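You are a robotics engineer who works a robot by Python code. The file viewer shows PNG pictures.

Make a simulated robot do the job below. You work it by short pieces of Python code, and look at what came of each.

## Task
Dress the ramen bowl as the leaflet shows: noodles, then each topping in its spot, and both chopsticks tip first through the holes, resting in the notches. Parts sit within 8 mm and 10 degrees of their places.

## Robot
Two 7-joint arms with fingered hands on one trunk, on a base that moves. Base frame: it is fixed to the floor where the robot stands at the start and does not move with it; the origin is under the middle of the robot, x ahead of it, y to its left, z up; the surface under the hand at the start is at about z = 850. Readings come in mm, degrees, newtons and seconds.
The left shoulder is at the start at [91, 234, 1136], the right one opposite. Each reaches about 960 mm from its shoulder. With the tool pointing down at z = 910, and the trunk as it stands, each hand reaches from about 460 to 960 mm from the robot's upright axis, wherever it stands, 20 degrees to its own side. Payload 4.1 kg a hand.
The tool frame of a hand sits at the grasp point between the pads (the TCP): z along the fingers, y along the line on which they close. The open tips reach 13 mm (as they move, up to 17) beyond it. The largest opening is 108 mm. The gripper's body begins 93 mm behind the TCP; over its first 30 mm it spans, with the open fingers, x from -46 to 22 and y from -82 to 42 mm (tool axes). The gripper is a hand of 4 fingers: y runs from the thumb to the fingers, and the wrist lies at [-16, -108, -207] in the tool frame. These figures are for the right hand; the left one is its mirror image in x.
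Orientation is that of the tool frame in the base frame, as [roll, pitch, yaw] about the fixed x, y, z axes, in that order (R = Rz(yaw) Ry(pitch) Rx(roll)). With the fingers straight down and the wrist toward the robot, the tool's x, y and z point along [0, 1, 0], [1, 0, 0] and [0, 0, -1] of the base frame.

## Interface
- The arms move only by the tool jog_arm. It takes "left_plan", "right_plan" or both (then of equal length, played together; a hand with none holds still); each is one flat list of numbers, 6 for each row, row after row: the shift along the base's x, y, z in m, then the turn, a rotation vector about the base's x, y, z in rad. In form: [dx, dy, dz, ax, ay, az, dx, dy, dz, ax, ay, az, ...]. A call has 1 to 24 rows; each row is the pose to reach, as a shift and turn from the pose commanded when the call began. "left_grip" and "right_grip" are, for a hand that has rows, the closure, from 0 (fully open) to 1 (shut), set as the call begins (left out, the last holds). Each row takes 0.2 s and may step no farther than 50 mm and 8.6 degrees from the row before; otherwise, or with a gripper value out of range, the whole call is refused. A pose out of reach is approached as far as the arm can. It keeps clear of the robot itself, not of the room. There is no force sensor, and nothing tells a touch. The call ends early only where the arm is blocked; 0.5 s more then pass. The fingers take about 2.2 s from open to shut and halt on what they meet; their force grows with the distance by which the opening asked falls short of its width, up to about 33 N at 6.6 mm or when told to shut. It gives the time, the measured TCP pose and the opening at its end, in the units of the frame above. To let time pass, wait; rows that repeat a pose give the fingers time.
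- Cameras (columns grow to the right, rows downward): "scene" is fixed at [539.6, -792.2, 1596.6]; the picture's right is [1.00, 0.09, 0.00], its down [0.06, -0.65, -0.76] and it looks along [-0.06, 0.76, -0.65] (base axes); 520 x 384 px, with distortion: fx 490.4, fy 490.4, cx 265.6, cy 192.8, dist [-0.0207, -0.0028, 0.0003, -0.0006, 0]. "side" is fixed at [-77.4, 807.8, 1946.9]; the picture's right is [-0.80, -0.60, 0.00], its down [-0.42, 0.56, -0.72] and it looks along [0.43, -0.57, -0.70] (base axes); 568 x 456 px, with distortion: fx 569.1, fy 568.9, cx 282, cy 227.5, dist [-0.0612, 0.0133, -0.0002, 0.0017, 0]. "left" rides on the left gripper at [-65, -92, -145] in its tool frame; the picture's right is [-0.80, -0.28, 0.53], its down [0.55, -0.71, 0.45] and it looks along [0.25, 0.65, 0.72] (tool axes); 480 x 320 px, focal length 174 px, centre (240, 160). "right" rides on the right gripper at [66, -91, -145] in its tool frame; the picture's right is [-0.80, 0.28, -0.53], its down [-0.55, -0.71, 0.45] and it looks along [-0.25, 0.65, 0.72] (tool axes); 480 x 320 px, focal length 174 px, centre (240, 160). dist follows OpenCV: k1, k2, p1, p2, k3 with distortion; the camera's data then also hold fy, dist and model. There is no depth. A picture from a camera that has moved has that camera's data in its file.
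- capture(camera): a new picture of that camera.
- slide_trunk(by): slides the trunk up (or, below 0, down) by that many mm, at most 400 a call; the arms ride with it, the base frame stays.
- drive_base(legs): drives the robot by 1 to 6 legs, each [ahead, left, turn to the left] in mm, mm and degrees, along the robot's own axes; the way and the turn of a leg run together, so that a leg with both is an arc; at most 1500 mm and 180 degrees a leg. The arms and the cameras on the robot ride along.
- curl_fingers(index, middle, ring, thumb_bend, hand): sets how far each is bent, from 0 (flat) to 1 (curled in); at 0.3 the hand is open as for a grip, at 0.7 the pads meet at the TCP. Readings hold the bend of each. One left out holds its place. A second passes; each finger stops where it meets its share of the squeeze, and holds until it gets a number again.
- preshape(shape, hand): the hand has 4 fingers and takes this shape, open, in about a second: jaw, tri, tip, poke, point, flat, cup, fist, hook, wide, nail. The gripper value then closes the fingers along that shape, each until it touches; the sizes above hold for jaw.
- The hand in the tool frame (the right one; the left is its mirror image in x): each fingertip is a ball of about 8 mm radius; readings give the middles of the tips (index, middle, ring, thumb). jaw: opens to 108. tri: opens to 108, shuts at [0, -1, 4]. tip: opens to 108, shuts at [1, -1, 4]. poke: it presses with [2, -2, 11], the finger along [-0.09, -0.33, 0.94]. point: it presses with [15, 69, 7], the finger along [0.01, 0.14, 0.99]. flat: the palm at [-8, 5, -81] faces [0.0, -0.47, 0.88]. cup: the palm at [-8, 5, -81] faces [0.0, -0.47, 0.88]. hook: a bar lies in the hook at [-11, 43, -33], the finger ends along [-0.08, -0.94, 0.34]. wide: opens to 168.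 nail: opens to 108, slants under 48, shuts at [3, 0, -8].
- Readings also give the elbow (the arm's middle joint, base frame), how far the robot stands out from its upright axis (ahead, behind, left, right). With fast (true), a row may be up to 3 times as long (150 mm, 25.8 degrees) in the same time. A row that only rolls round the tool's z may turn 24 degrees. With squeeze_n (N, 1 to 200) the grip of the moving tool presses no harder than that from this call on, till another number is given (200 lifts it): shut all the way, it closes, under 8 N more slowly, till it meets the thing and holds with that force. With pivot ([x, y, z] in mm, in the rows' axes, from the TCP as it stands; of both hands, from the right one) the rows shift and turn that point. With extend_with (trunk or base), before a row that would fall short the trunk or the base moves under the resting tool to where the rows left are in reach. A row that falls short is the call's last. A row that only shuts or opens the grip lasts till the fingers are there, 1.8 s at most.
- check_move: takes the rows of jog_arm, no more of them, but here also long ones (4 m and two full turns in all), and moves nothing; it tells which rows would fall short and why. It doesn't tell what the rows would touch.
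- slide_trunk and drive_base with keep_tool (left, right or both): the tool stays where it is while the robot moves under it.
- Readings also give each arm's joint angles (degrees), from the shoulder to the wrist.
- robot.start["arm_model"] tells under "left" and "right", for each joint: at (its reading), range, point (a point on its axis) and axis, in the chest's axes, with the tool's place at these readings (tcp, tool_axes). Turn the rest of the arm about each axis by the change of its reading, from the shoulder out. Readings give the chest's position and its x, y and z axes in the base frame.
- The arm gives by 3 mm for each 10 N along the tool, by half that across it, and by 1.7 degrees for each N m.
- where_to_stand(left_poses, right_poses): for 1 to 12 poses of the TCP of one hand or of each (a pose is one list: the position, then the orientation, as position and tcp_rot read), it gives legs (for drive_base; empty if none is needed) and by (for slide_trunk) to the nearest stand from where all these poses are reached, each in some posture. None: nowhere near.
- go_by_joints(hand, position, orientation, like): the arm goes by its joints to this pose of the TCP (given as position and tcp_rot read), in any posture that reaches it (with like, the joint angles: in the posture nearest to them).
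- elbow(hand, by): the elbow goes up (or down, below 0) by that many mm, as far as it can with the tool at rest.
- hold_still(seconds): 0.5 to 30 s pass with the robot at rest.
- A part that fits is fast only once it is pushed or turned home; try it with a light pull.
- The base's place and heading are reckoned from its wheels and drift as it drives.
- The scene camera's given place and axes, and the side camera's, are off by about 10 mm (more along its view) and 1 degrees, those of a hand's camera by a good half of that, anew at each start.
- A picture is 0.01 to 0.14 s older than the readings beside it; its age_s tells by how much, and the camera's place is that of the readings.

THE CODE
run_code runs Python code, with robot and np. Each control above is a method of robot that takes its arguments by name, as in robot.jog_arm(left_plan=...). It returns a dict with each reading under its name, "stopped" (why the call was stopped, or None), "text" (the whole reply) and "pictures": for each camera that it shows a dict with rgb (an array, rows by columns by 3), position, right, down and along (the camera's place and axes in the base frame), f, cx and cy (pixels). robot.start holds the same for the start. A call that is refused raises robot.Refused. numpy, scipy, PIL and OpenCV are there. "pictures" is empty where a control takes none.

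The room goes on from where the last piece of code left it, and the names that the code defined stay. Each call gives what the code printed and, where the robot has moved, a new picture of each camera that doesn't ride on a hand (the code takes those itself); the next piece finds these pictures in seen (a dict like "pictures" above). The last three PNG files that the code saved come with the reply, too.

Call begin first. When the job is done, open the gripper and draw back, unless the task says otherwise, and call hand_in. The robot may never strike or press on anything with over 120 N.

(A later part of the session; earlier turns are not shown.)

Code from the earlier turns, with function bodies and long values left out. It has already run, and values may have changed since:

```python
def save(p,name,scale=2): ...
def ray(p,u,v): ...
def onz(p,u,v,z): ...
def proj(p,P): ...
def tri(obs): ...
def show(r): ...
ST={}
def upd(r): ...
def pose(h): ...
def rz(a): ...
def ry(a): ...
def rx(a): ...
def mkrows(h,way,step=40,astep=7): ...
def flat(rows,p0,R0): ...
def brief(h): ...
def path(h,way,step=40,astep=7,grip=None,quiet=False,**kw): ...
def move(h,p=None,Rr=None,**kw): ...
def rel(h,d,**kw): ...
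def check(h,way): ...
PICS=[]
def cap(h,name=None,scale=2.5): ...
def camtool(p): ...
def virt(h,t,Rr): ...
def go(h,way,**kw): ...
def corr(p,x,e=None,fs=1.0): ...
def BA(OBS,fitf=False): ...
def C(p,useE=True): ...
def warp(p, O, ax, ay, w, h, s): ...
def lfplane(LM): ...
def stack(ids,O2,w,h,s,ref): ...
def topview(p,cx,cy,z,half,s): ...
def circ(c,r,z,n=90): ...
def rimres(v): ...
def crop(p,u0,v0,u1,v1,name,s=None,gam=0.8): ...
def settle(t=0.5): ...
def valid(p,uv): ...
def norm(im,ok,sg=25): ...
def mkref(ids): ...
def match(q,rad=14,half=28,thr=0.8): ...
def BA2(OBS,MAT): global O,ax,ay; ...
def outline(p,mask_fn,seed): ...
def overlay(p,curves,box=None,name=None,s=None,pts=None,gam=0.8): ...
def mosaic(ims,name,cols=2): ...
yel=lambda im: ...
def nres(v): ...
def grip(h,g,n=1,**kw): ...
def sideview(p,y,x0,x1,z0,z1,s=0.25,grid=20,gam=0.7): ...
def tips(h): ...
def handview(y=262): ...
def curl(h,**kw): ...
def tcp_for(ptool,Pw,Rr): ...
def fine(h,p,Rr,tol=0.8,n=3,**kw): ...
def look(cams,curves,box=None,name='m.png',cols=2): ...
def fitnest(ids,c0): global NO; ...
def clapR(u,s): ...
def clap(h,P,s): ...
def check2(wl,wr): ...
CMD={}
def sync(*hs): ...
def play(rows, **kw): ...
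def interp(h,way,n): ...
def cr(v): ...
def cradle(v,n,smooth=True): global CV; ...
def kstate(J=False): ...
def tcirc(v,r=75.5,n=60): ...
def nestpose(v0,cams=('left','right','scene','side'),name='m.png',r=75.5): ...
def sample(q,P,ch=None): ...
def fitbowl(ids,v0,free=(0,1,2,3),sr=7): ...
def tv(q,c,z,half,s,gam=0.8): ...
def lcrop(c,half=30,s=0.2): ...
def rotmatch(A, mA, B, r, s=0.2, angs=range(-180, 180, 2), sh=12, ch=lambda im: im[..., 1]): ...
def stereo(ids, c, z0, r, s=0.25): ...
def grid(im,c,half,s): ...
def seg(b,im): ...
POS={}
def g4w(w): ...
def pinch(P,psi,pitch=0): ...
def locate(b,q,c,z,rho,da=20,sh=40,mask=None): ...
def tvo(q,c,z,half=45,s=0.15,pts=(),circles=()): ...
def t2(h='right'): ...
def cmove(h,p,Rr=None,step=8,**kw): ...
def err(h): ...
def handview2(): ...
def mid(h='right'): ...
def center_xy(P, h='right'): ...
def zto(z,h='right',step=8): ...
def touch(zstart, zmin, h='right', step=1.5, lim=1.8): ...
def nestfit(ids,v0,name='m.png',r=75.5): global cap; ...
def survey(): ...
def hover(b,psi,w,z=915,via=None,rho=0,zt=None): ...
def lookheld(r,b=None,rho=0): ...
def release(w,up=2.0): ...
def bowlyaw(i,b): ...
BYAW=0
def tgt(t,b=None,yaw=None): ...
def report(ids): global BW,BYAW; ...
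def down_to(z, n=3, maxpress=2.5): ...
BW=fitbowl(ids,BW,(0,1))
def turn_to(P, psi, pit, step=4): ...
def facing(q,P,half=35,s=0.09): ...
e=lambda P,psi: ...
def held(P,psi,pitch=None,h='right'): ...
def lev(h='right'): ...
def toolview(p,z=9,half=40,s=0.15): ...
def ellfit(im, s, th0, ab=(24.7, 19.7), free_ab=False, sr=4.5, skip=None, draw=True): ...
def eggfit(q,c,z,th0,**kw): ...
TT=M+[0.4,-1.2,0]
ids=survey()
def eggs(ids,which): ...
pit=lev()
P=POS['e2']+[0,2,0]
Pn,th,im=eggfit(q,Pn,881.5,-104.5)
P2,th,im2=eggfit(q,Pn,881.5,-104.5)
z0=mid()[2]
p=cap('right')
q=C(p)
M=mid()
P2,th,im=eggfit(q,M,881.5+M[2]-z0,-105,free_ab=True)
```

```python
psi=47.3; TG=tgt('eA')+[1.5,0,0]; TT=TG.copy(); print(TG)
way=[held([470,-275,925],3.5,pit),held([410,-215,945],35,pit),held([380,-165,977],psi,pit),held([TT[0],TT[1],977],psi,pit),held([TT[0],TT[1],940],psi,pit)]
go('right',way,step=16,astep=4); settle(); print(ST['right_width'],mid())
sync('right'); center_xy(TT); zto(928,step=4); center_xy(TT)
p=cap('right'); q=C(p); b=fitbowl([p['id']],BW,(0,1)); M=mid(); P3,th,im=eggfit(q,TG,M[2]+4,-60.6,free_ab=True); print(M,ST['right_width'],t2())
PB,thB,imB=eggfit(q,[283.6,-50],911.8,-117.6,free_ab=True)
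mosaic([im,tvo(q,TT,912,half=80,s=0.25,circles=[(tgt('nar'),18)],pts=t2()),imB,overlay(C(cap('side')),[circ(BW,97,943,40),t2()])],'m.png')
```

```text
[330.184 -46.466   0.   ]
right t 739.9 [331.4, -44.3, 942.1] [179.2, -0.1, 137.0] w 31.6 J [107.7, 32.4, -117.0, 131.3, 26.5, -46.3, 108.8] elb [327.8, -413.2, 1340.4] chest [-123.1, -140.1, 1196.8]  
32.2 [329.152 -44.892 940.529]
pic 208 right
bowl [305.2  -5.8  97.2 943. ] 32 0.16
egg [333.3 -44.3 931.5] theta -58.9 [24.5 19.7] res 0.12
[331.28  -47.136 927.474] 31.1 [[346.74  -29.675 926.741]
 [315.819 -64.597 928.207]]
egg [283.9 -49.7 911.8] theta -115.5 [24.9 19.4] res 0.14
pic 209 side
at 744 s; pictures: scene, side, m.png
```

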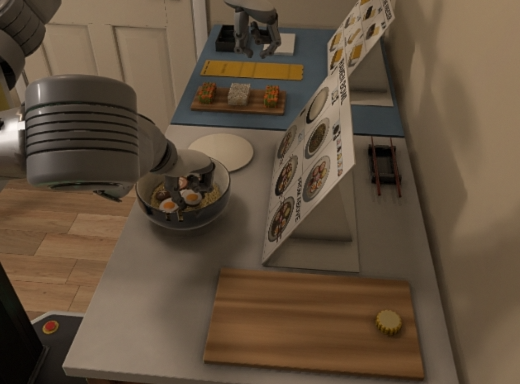

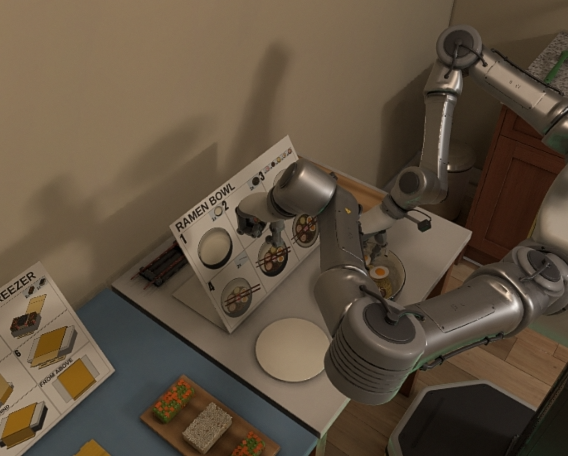

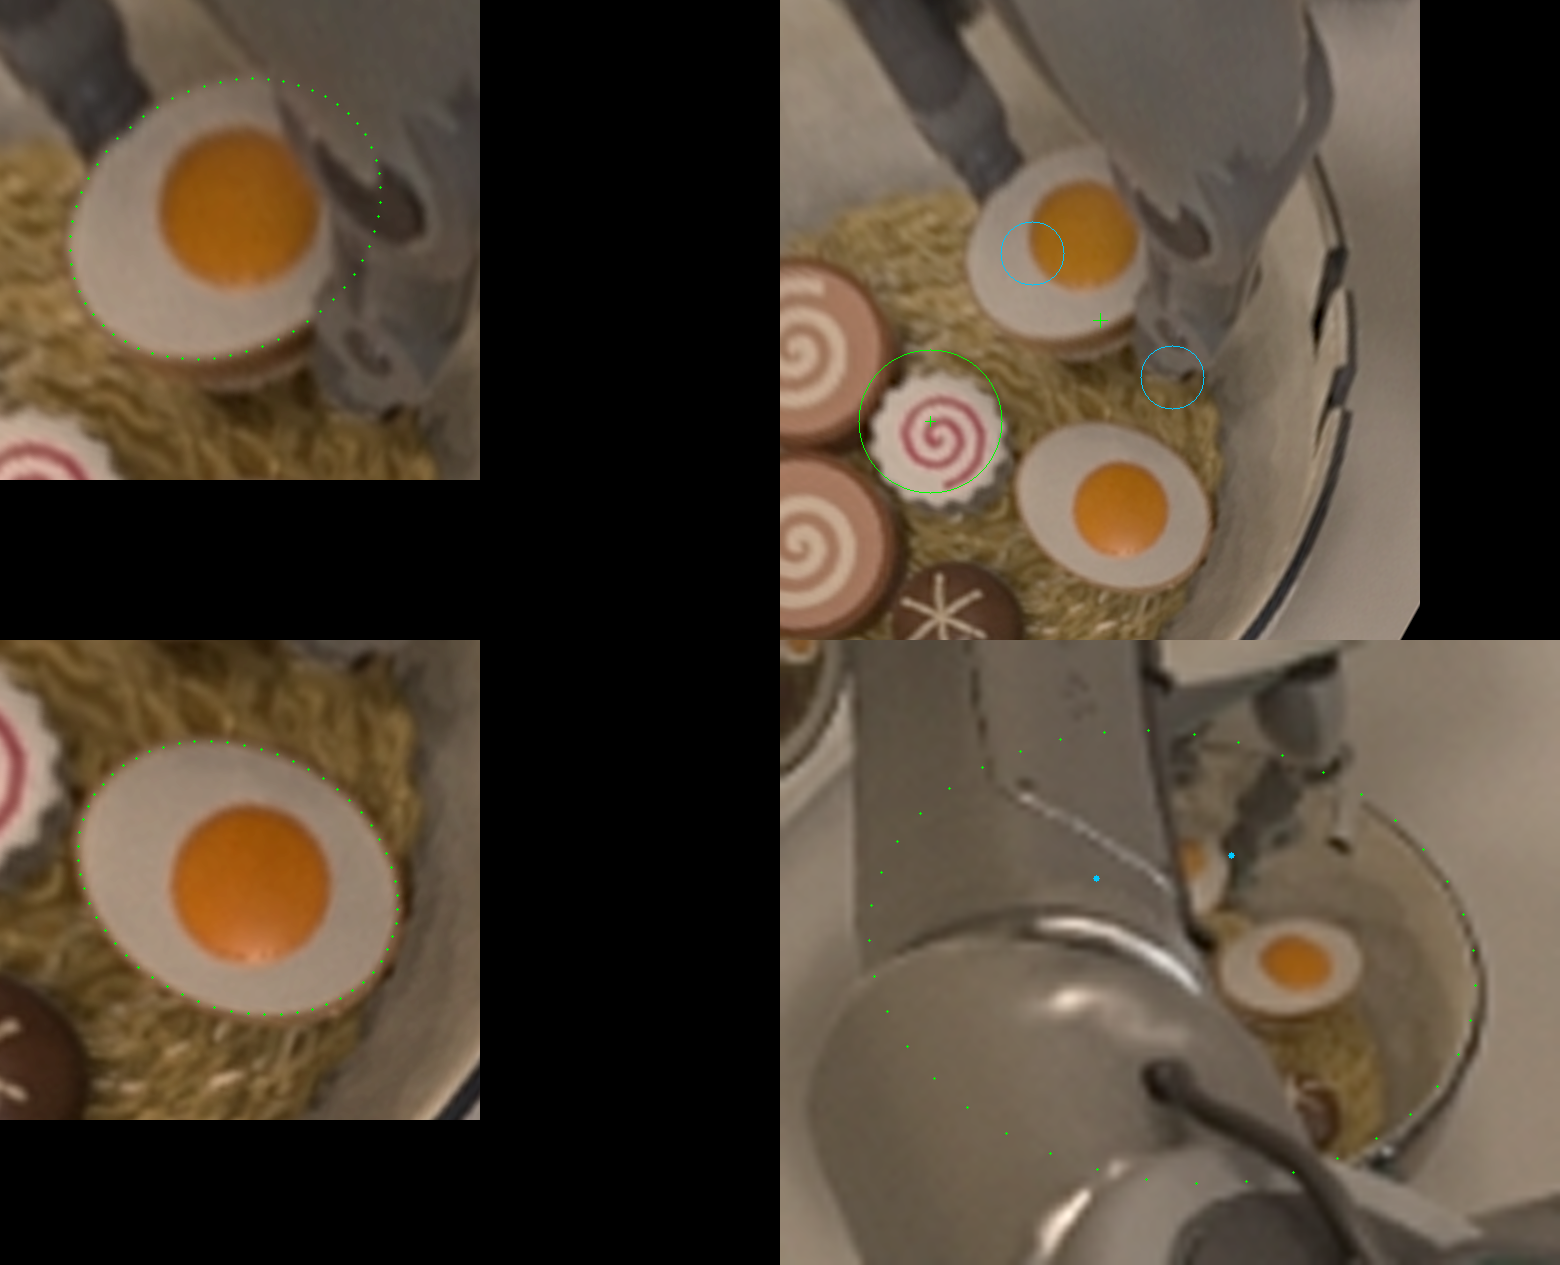

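```python
TT=np.array([328.8,-48.3,0]); center_xy(TT); zto(914,step=3); center_xy(TT); down_to(908.2,maxpress=1.5)
p=cap('right'); P3,th,im=eggfit(C(p),TG,911.8,-60.6,free_ab=True)
release(46,up=0.0)
ids=survey(); res=report(ids); eggs(ids,['eA','eB'])
```

```text
tips [907.6 909.1] lag 0.5 w 30.8 mid [329.5 -48.2 908.4]
pic 210 right
egg [333.  -45.3 911.8] theta -54.6 [24.8 19.8] res 0.15
right grip 0.5585585585585585 w 46.7 [0.52, 0.93, 0.95, 0.53] [[-0.2, 30.3, 3.8], [-8.7, -3.8, -50.7], [-26.7, -7.9, -60.0], [-1.8, -31.6, 3.2]] 
[[350.945 -24.732 908.576]
 [309.898 -71.094 908.201]] (array([ 1.5,  0. , -0.6]), array([0., 0., 0.]))
pic 211 right
pic 212 right
bowl [303.8  -5.3  97.2 943. ] 133 0.26
bowl [303.8  -5.1  97.2 943. ] 83 0.26
bowl [303.8  -5.8  97.2 943. ] 48 0.29
bowl yaw [1.8 1.4]
locate nar right [304.4  -1.4 903.5] rot -28.399999999999793 score 0.97
locate c2 right [327.3  35.8 904. ] rot 6.6000000000002075 score 0.96
locate c1 right [276.3  35.1 904. ] rot -40.39999999999979 score 0.97
locate mush right [256.5  -4.8 908. ] rot -12.399999999999793 score 0.86
locate nar right [304.1  -1.9 903.5] rot -30.399999999999793 score 0.96
locate c2 right [327.   35.1 904. ] rot 6.6000000000002075 score 0.96
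locate c1 right [276.3  34.5 904. ] rot -40.39999999999979 score 0.96
locate mush right [256.5  -4.3 908. ] rot -12.399999999999793 score 0.79
ERR nar [[0.6, 2.0, 2.0, 1.0], [0.4, 2.2, 0.0, 1.0]]
ERR c2 [[-1.8, -2.8, 0.0, 1.0], [-2.0, -2.8, 0.0, 1.0]]
ERR c1 [[1.6, -2.0, 6.0, 1.0], [1.6, -1.8, 6.0, 1.0]]
ERR mush [[1.4, 2.6, 2.0, 0.9], [1.4, 3.8, 2.0, 0.8]]
bowl [303.8  -5.1  97.2 943. ] 83 0.26
egg [328.2 -47.  911.8] theta -53.7 [24.6 19.5] res 0.12
ERR eA [ 0.4 -1.3] 6.6
egg [283.1 -49.2 911.8] theta -118.6 [24.8 19.6] res 0.2
ERR eB [ 1.1 -2.3] -1.7
bowl [303.8  -5.8  97.2 943. ] 48 0.29
egg [328.  -46.5 911.8] theta -55.5 [24.7 19.5] res 0.2
ERR eA [ 0.3 -0.2] 4.8
egg [282.7 -49.  911.8] theta -116.7 [25.4 19.5] res 0.2
ERR eB [ 0.8 -1.3] 0.2
at 760 s; pictures: scene, side, m.png, a.png
```

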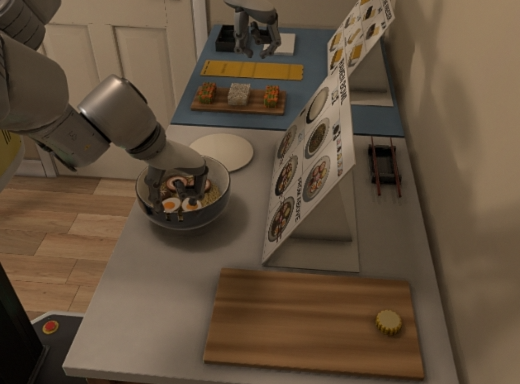

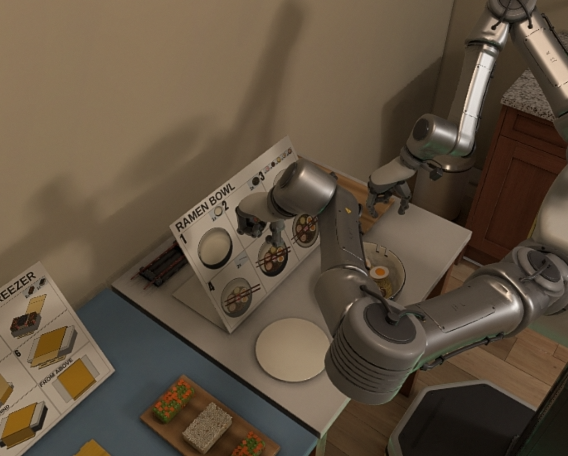

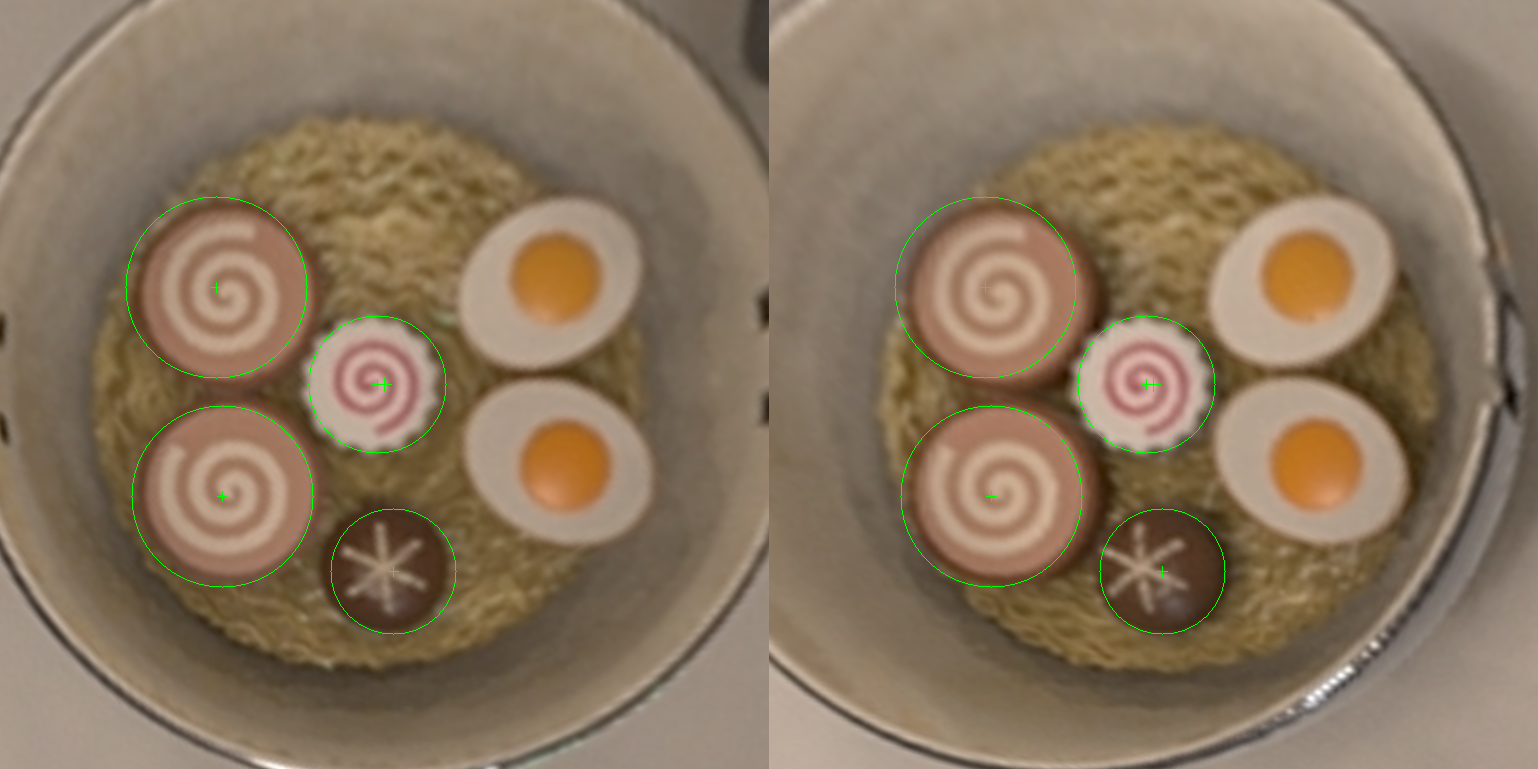

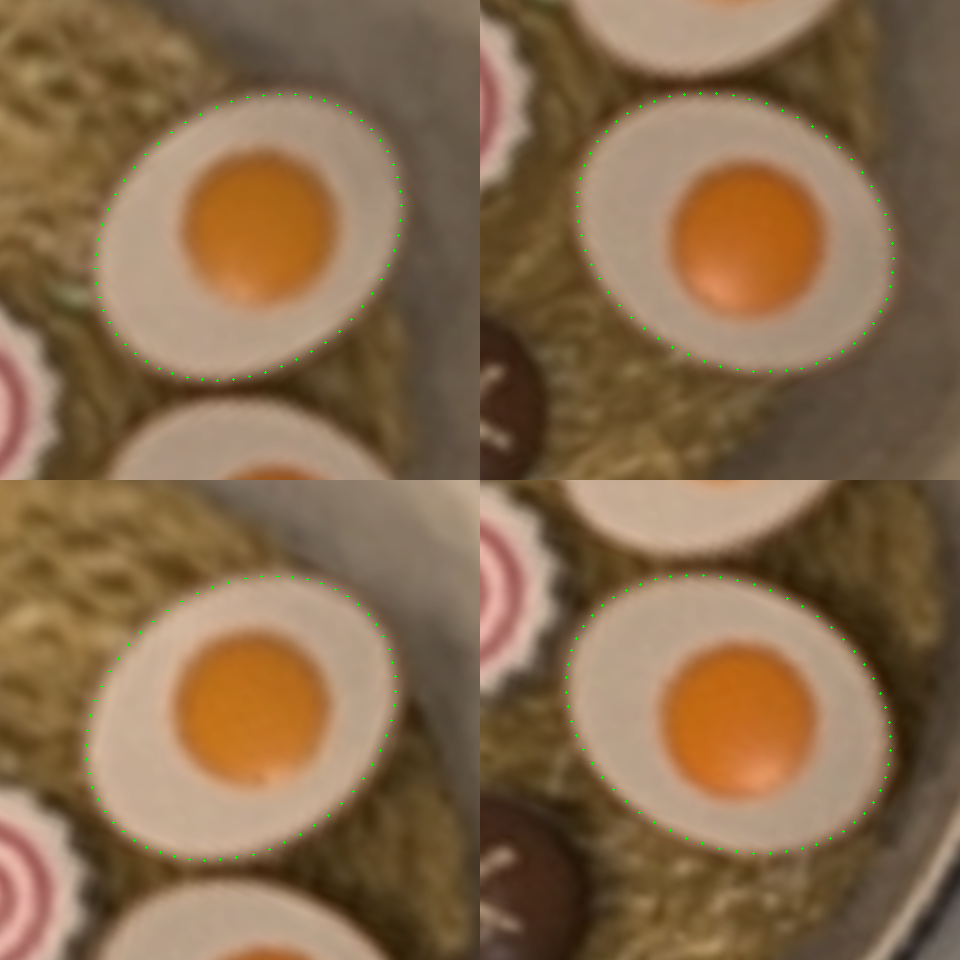

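```python
LTG={'nar':(551,568),'corn':(559,367),'mush':(562,769),'cA':(381,459),'cB':(381,683),'eA':(728,474),'eB':(728,663)}
def vsleaf(ids,items):
    ims=[]
    for k,t,z,r in items:
        A,m=lcrop(LTG[t]); out=[]
        for i in ids:
            b=fitbowl([i],BW,(0,1)) if False else BW; c=tgt(t,b); B=topview(C(i),c[0],c[1],z,30,0.2)
            rs=rotmatch(A,m,B,r,angs=range(-22,20,1),sh=24) if k!='mush' else rotmatch(-A,m,B,r,angs=range(-22,20,1),sh=24,ch=lambda im:im[...,0])
            out.append((float(rs[0][0]),round(-rs[0][1]-BYAW,1)))
        print(k,out); ims.append(np.vstack([np.clip(A*1.5,0,255).astype(np.uint8),B]))
    mosaic(ims,'m.png',5)
vsleaf([202,203,211,212],[('nar','nar',903.5,15),('c2','cA',904,20),('c1','cB',904,20),('mush','mush',908.5,12)])
```

```text
nar [(0.948, 1.4), (0.934, 3.4), (0.943, 3.4), (0.946, -2.6)]
c2 [(0.977, 0.4), (0.981, 1.4), (0.977, 0.4), (0.98, -0.6)]
c1 [(0.966, 6.4), (0.974, 3.4), (0.969, 3.4), (0.973, 2.4)]
mush [(0.509, 0.4), (0.452, 0.4), (0.531, 1.4), (0.468, 0.4)]
at 760 s; pictures: m.png
```

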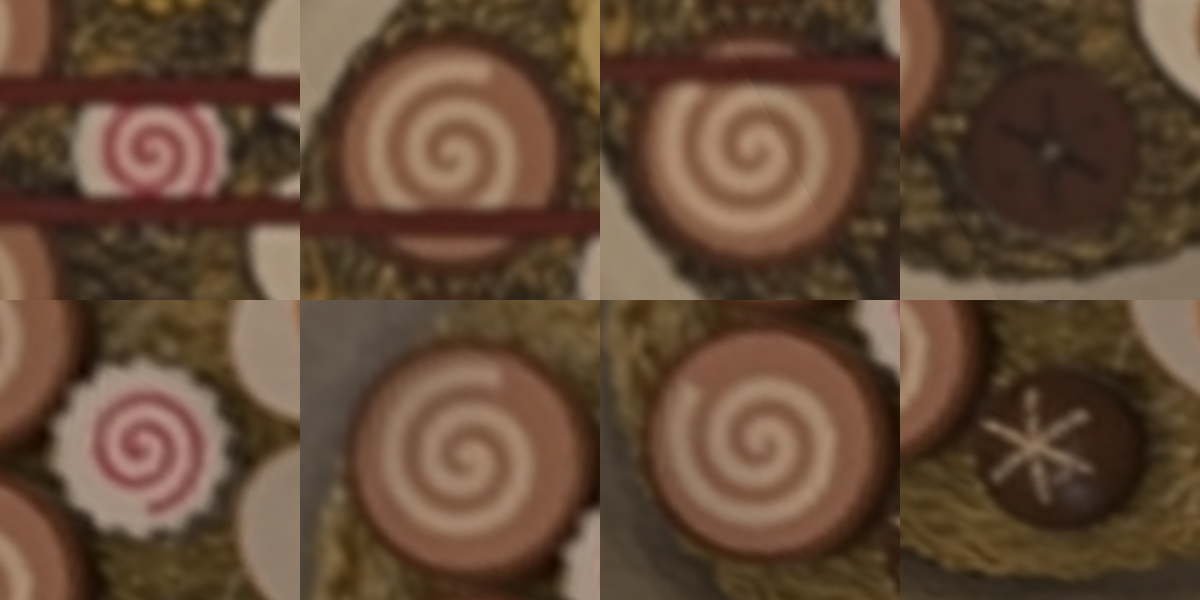

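```python
grip('right',g4w(48),3); settle(); pit=lev(); Pe=np.array([328.3,-47,911.8])
go('right',[held([Pe[0],Pe[1],975],52,pit),held([Pe[0],Pe[1],935],52,pit)]); settle(); sync('right'); center_xy(Pe)
P3,th,im=eggfit(C(cap('right')),Pe,911.8,-55); Pe=(Pe+P3)/2
zto(920,step=4); center_xy(Pe); zto(910,step=3); center_xy(Pe); print(t2())
P3,th,im=eggfit(C(cap('right')),Pe,911.8,-55); 
mosaic([im,tvo(C(len(PICS)-1),Pe,910,half=70,s=0.2,pts=t2())],'m.png')
```

```text
right grip 0.5405405405405406 w 48.1 [0.51, 0.93, 0.95, 0.52] [[0.2, 32.4, 3.7], [-8.7, -3.8, -50.7], [-26.7, -7.9, -60.0], [-1.8, -31.6, 3.2]] 
right t 763.0 [326.1, -47.2, 936.4] [180.0, 0.2, 141.9] w 48.7 J [104.4, 33.7, -114.5, 131.4, 28.0, -45.4, 100.5] elb [331.6, -430.7, 1325.0] chest [-122.3, -140.5, 1198.2]  
pic 213 right
egg [329.2 -48.6 911.8] theta -57.3 [24.7 19.7] res 0.23
[[347.744 -20.179 908.556]
 [309.985 -73.681 909.248]]
pic 214 right
egg [329.5 -46.4 911.8] theta -53.9 [24.7 19.7] res 0.18
at 769 s; pictures: scene, side, m.png
```

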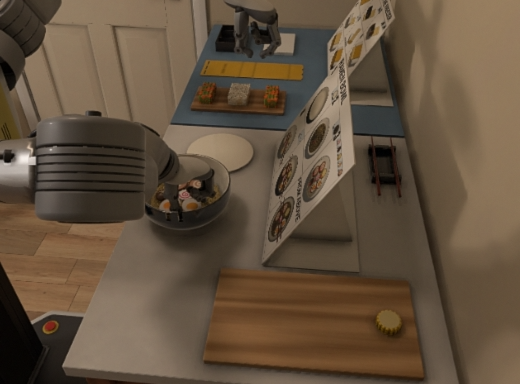

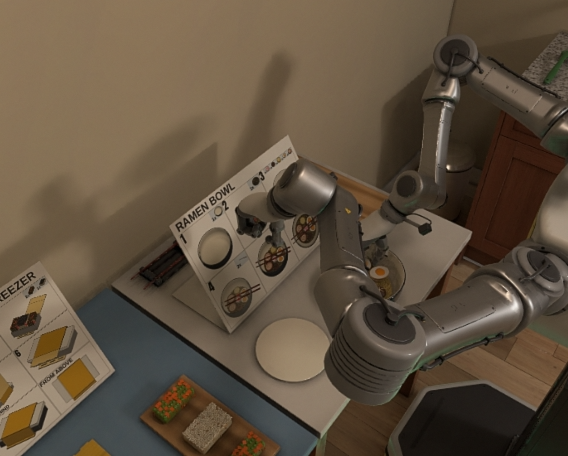

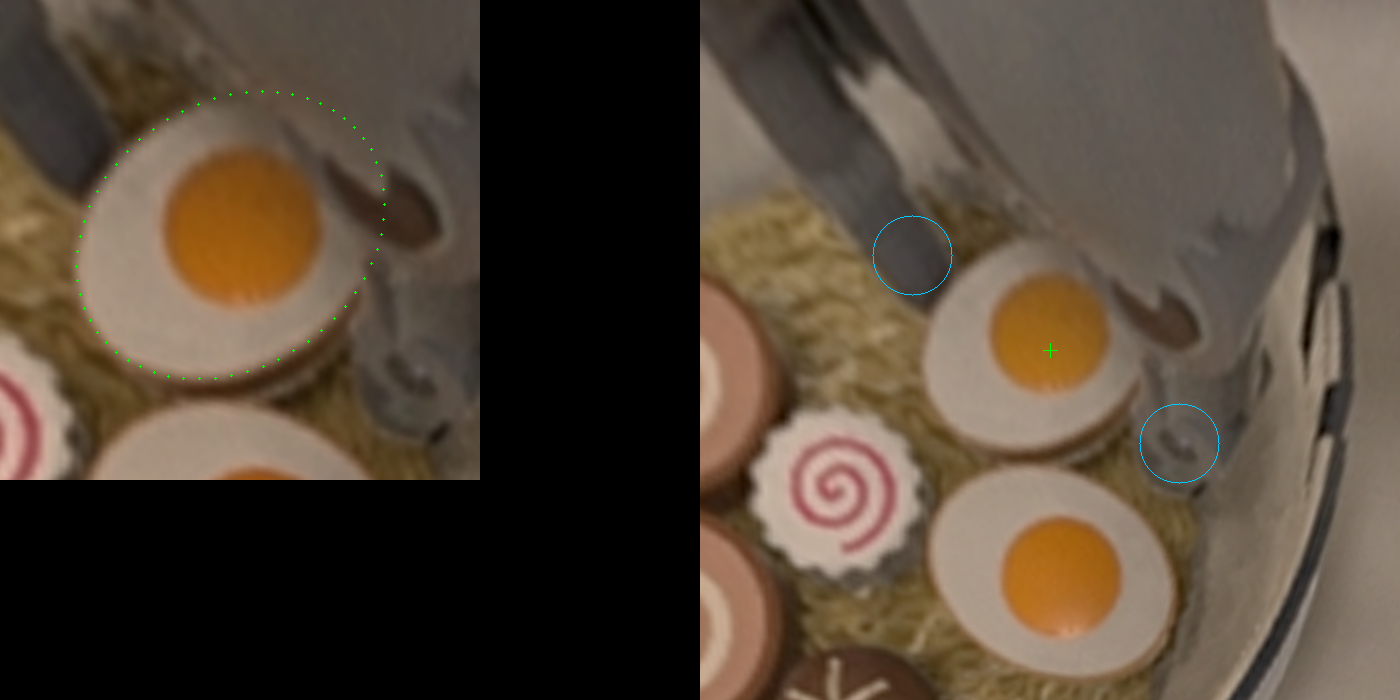

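```python
grip('right',1.0,1,squeeze_n=4); settle(0.5); print(ST['right_width'],t2()); M=mid()
turn_to([M[0]+0.7,M[1]-0.3,M[2]+1.5],45,pit,step=2.5); print(mid())
P3,th,im=eggfit(C(cap('right')),Pe,913.8,-60)
cmove('right',CMD['right'][0]+[0,0,-1.5]); release(46,up=0.0)
ids=survey(); BW=fitbowl(ids,BW,(0,1)); eggs(ids,['eA','eB'])
```

```text
right grip 1.0 w 34.6 [0.57, 0.95, 0.97, 0.56] [[0.0, 24.3, 4.4], [-9.0, -4.2, -53.4], [-27.0, -7.6, -62.0], [-1.4, -25.9, 3.3]] 
33.9 [[343.07  -26.502 907.043]
 [312.929 -67.045 908.757]]
[327.5   -48.164 908.894]
pic 215 right
egg [329.  -48.1 913.8] theta -61.9 [24.7 19.7] res 0.18
right grip 0.5585585585585585 w 46.4 [0.52, 0.93, 0.95, 0.52] [[-0.4, 30.7, 5.0], [-9.0, -4.2, -51.1], [-27.1, -8.1, -60.1], [-2.8, -32.1, 3.3]] 
[[349.746 -25.768 908.168]
 [307.189 -72.029 909.32 ]] (array([0.7, 0.3, 1.8]), array([ 0. , -0. ,  0.2]))
pic 216 right
pic 217 right
bowl [303.9  -6.4  97.2 943. ] 136 0.26
bowl [304.   -6.6  97.2 943. ] 84 0.49
egg [329.5 -48.9 911.8] theta -59.5 [24.6 19.5] res 0.18
ERR eA [ 1.5 -1.8] 0.8
egg [283.3 -50.6 911.8] theta -117.8 [24.8 19.5] res 0.12
ERR eB [ 1.1 -2.2] -0.9
bowl [303.8  -6.3  97.2 943. ] 51 0.23
egg [328.8 -48.2 911.8] theta -61.7 [24.9 19.8] res 0.23
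ERR eA [ 1.1 -1.3] -1.4
egg [282.5 -50.1 911.8] theta -116.9 [25.4 19.6] res 0.23
ERR eB [ 0.6 -1.9] -0.0
at 782 s; pictures: scene, side, a.png
```

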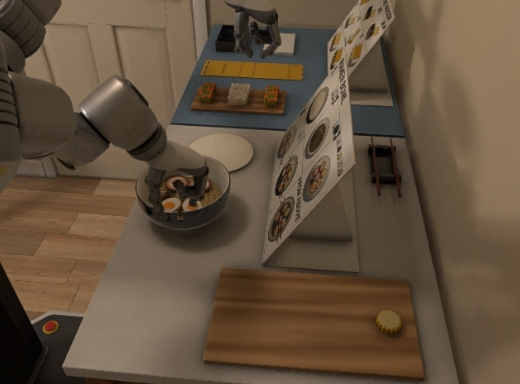

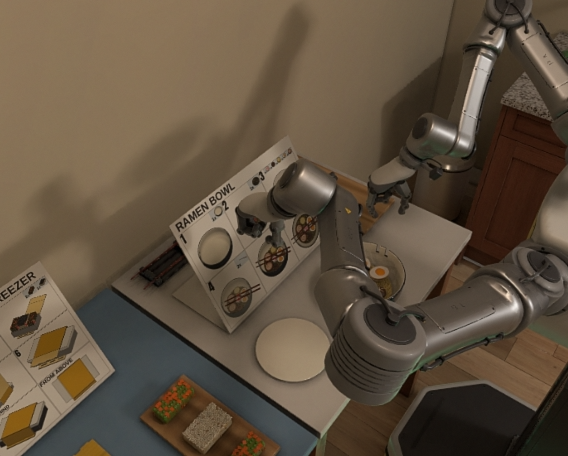

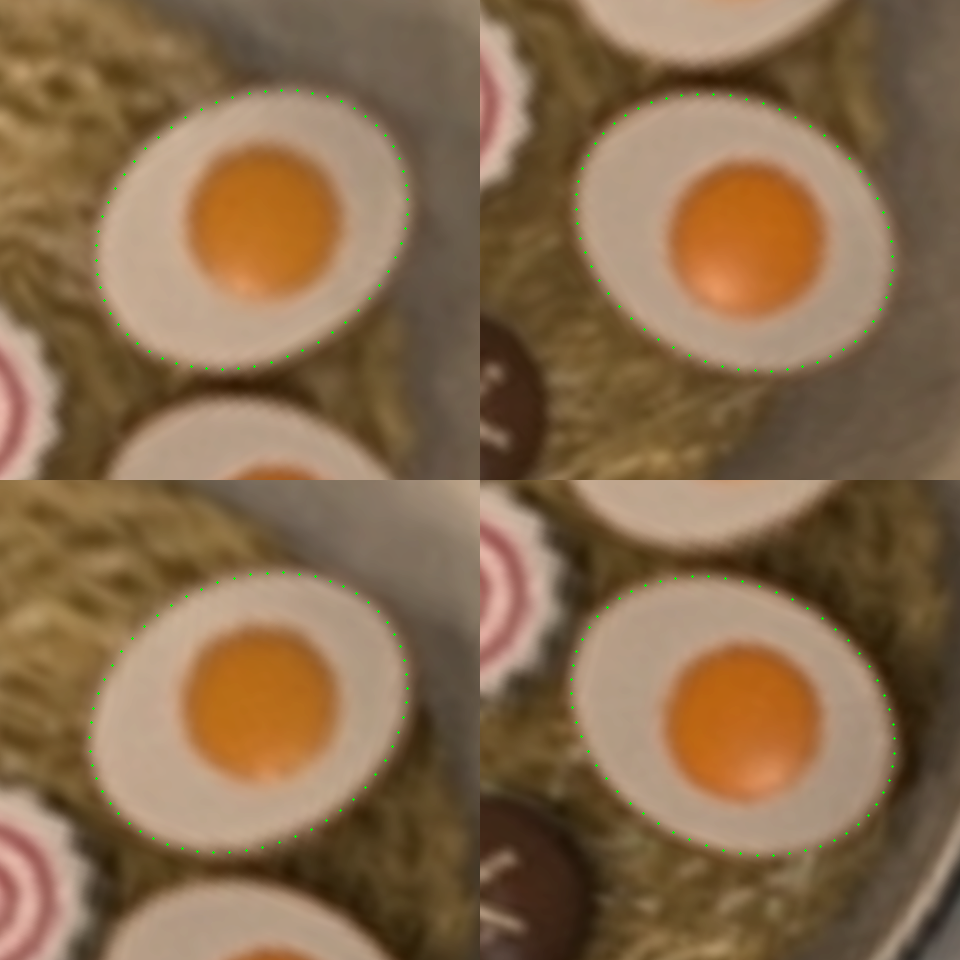

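```python
ROLL=-10
grip('right',g4w(56),3,squeeze_n=200); settle(); pit=lev(); P=POS['corn']+[0,1.5,0]; T=tgt('corn')
print(check('right',[held([T[0],T[1],980],95,pit),held([T[0],T[1],911],95,pit)]))
go('right',[held([430,-230,1000],36,pit),held([600,-280,980],36,pit),held([P[0],P[1],960],36,pit),held([P[0],P[1],918],36,pit)]); settle(1)
q=C(cap('right')); Pn,an,sc=locate('corn',q,P,882,0,da=10); im=tvo(q,Pn,882,circles=[(Pn,21.5)]); im1=facing(q,[Pn[0],Pn[1],873])
sync('right'); center_xy(Pn); zto(892); center_xy(Pn)
q=C(cap('right')); Pn,an,sc=locate('corn',q,Pn,882,0,da=10); print(t2())
mosaic([im,im1,tvo(q,Pn,882,circles=[(Pn,21.5)],pts=t2())],'m.png')
```

```text
right grip 0.46846846846846846 w 58.5 [0.48, 0.93, 0.95, 0.47] [[-0.4, 36.4, 5.2], [-9.0, -4.2, -51.1], [-27.1, -8.1, -60.1], [-4.2, -37.3, 4.0]] 
every row is in reach
right fingertips at the last pose, as now bent (base frame): [[347.0, 31.0, 911.0], [350.0, -11.0, 966.0], [367.0, -14.0, 978.0], [357.0, -42.0, 911.0]]
right t 787.8 [714.7, -265.1, 922.3] [178.6, 10.1, 126.1] w 58.5 J [97.4, 36.8, -120.4, 74.5, 79.2, -19.0, 37.2] elb [333.6, -461.7, 1280.2] chest [-120.3, -140.9, 1197.6]  
pic 218 right
locate corn right [ 716.8 -267.6  882. ] rot 0.0 score 0.88
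pic 219 right
locate corn right [ 716.4 -267.6  882. ] rot 0.0 score 0.74
[[ 744.918 -244.666  891.328]
 [ 687.548 -291.102  891.403]]
at 790 s; pictures: scene, side, m.png
```

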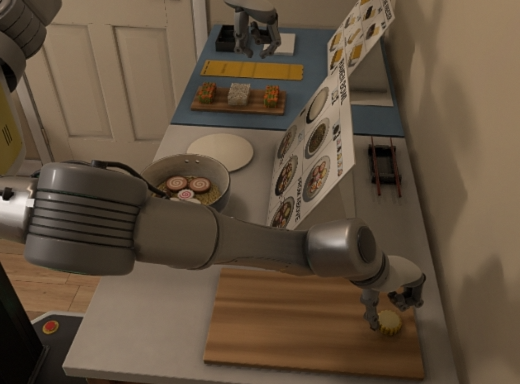

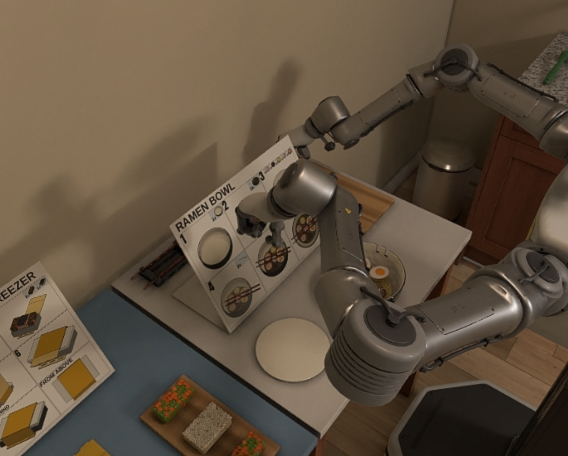

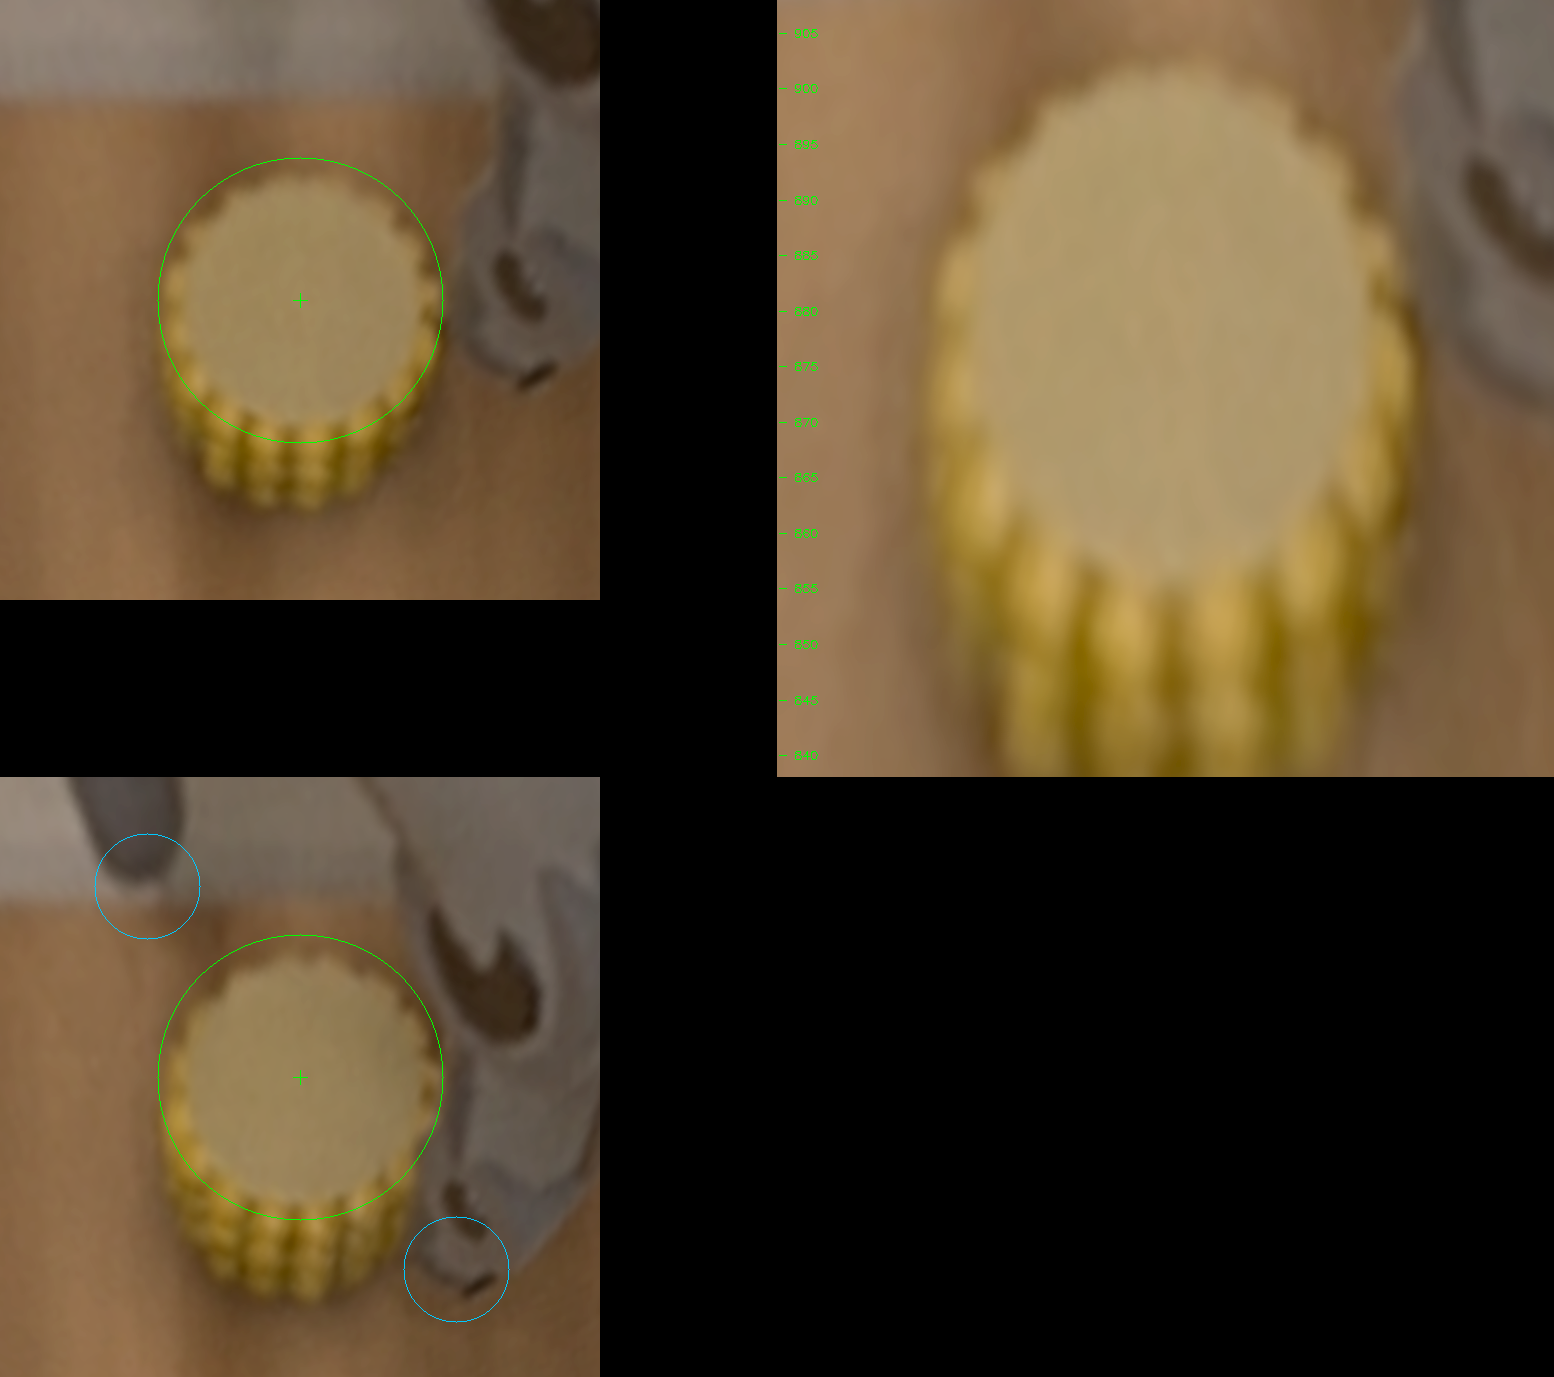

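```python
grip('right',g4w(50),2); settle(); center_xy(Pn+[0,-0.5,0]); zto(878.3,step=3); center_xy(Pn+[0,-0.5,0]); print(t2())
p0=cap('right')
grip('right',1.0,1,squeeze_n=6); settle(0.7); print(ST['right_width'],t2(),err('right'))
z0=mid()[2]; p1=cap('right')
cmove('right',CMD['right'][0]+[0,0,15],step=4)
for k in range(3): settle(1.2); print(ST['right_width'])
p=cap('right'); q=C(p); M=mid(); P2,an,sc=locate('corn',q,M,882+M[2]-z0,0,da=10); print(M,z0)
mosaic([toolview(x,0) for x in(p0,p1,p)],'m.png',3)
```

```text
right grip 0.5225225225225225 w 50.9 [0.5, 0.93, 0.95, 0.51] [[0.2, 34.2, 3.1], [-9.0, -4.2, -51.1], [-27.1, -8.3, -59.0], [-3.3, -34.2, 2.9]] 
[[ 743.039 -245.721  878.737]
 [ 689.892 -288.913  877.902]]
pic 220 right
right grip 1.0 w 39.3 [0.56, 0.95, 0.96, 0.55] [[0.0, 26.5, 4.8], [-8.7, -3.6, -54.5], [-26.7, -7.0, -62.5], [-2.4, -28.1, 2.4]] 
38.2 [[ 737.155 -250.648  877.013]
 [ 694.228 -284.527  878.483]] (array([ 0.2,  0.8, -0.1]), array([0., 0., 0.]))
pic 221 right
39.2
39.2
39.2
pic 222 right
locate corn right [ 713.8 -265.6  897.5] rot -10.0 score 0.53
[ 714.992 -269.788  893.248] 877.7480437610693
at 801 s; pictures: scene, side, m.png
```

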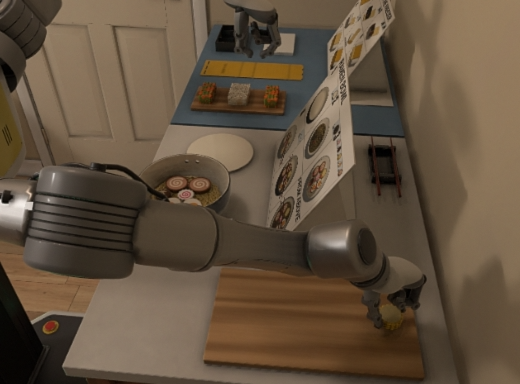

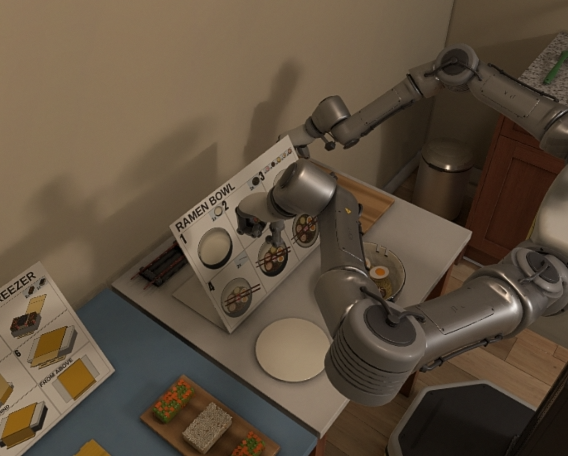

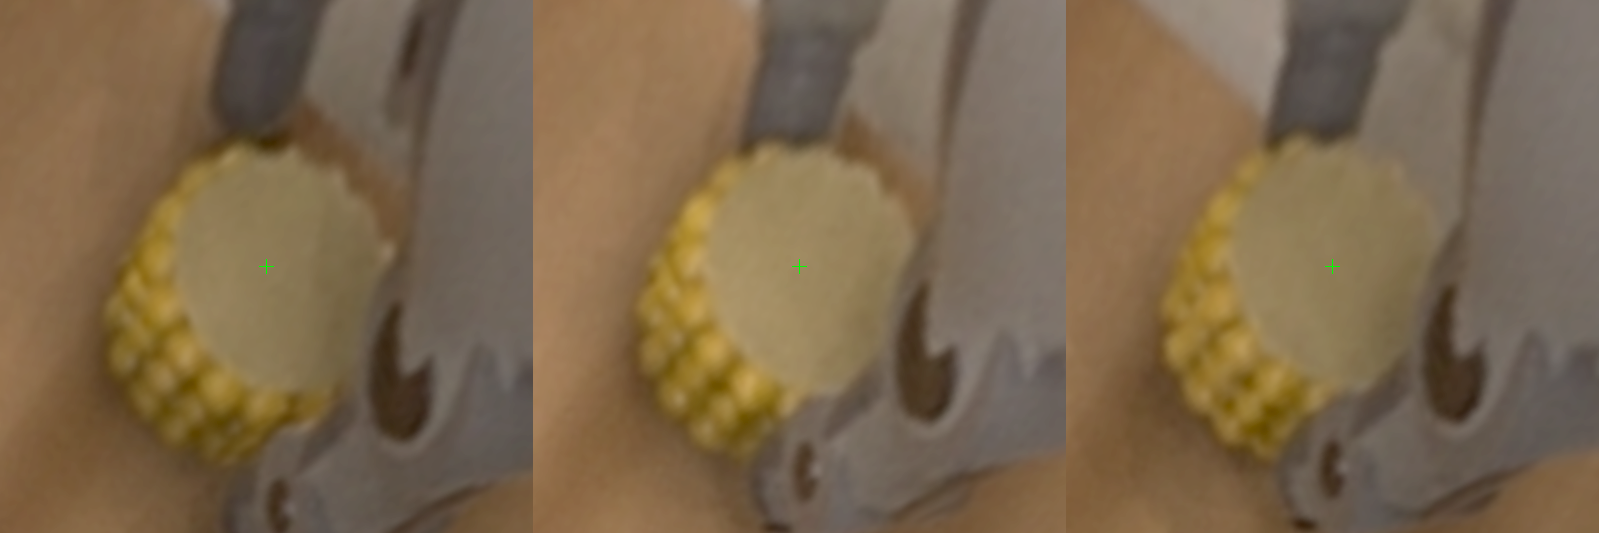

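```python
psi=94.5; TT=tgt('corn')+[2,0,0]; print(TT)
way=[held([690,-275,915],36,pit),held([520,-260,925],60,pit),held([420,-200,950],psi,pit),held([385,-165,980],psi,pit),held([TT[0]-3,TT[1]-10,980],psi,pit),held([TT[0]-1,TT[1],945],psi,pit)]
go('right',way,step=16,astep=4); settle(); print(ST['right_width'],mid())
sync('right'); center_xy(TT); zto(930,step=4); center_xy(TT)
p=cap('right'); q=C(p); b=fitbowl([p['id']],BW,(0,1)); M=mid(); print(M,ST['right_width'],t2())
mosaic([toolview(p,0),tvo(q,TT,904,half=80,s=0.25,circles=[(tgt('nar'),18),(TT,21.5)],pts=t2()),overlay(C(cap('scene')),[circ(BW,97,943,40),t2()]),overlay(C(cap('side')),[circ(BW,97,943,40),t2()])],'m.png')
```

```text
[354.642  -5.279   0.   ]
right t 811.2 [351.9, -1.6, 948.0] [178.5, 9.7, -175.7] w 37.2 J [104.1, 32.3, -110.8, 120.3, 43.8, -20.1, 45.3] elb [332.5, -417.9, 1320.2] chest [-122.4, -138.7, 1196.6]  
37.2 [353.746  -2.069 944.737]
pic 223 right
bowl [305.   -4.4  97.2 943. ] 28 0.37
[354.828  -5.977 928.976] 37.3 [[351.952  20.999 928.586]
 [357.705 -32.953 929.366]]
pic 224 scene
pic 225 side
at 814 s; pictures: scene, side, m.png
```

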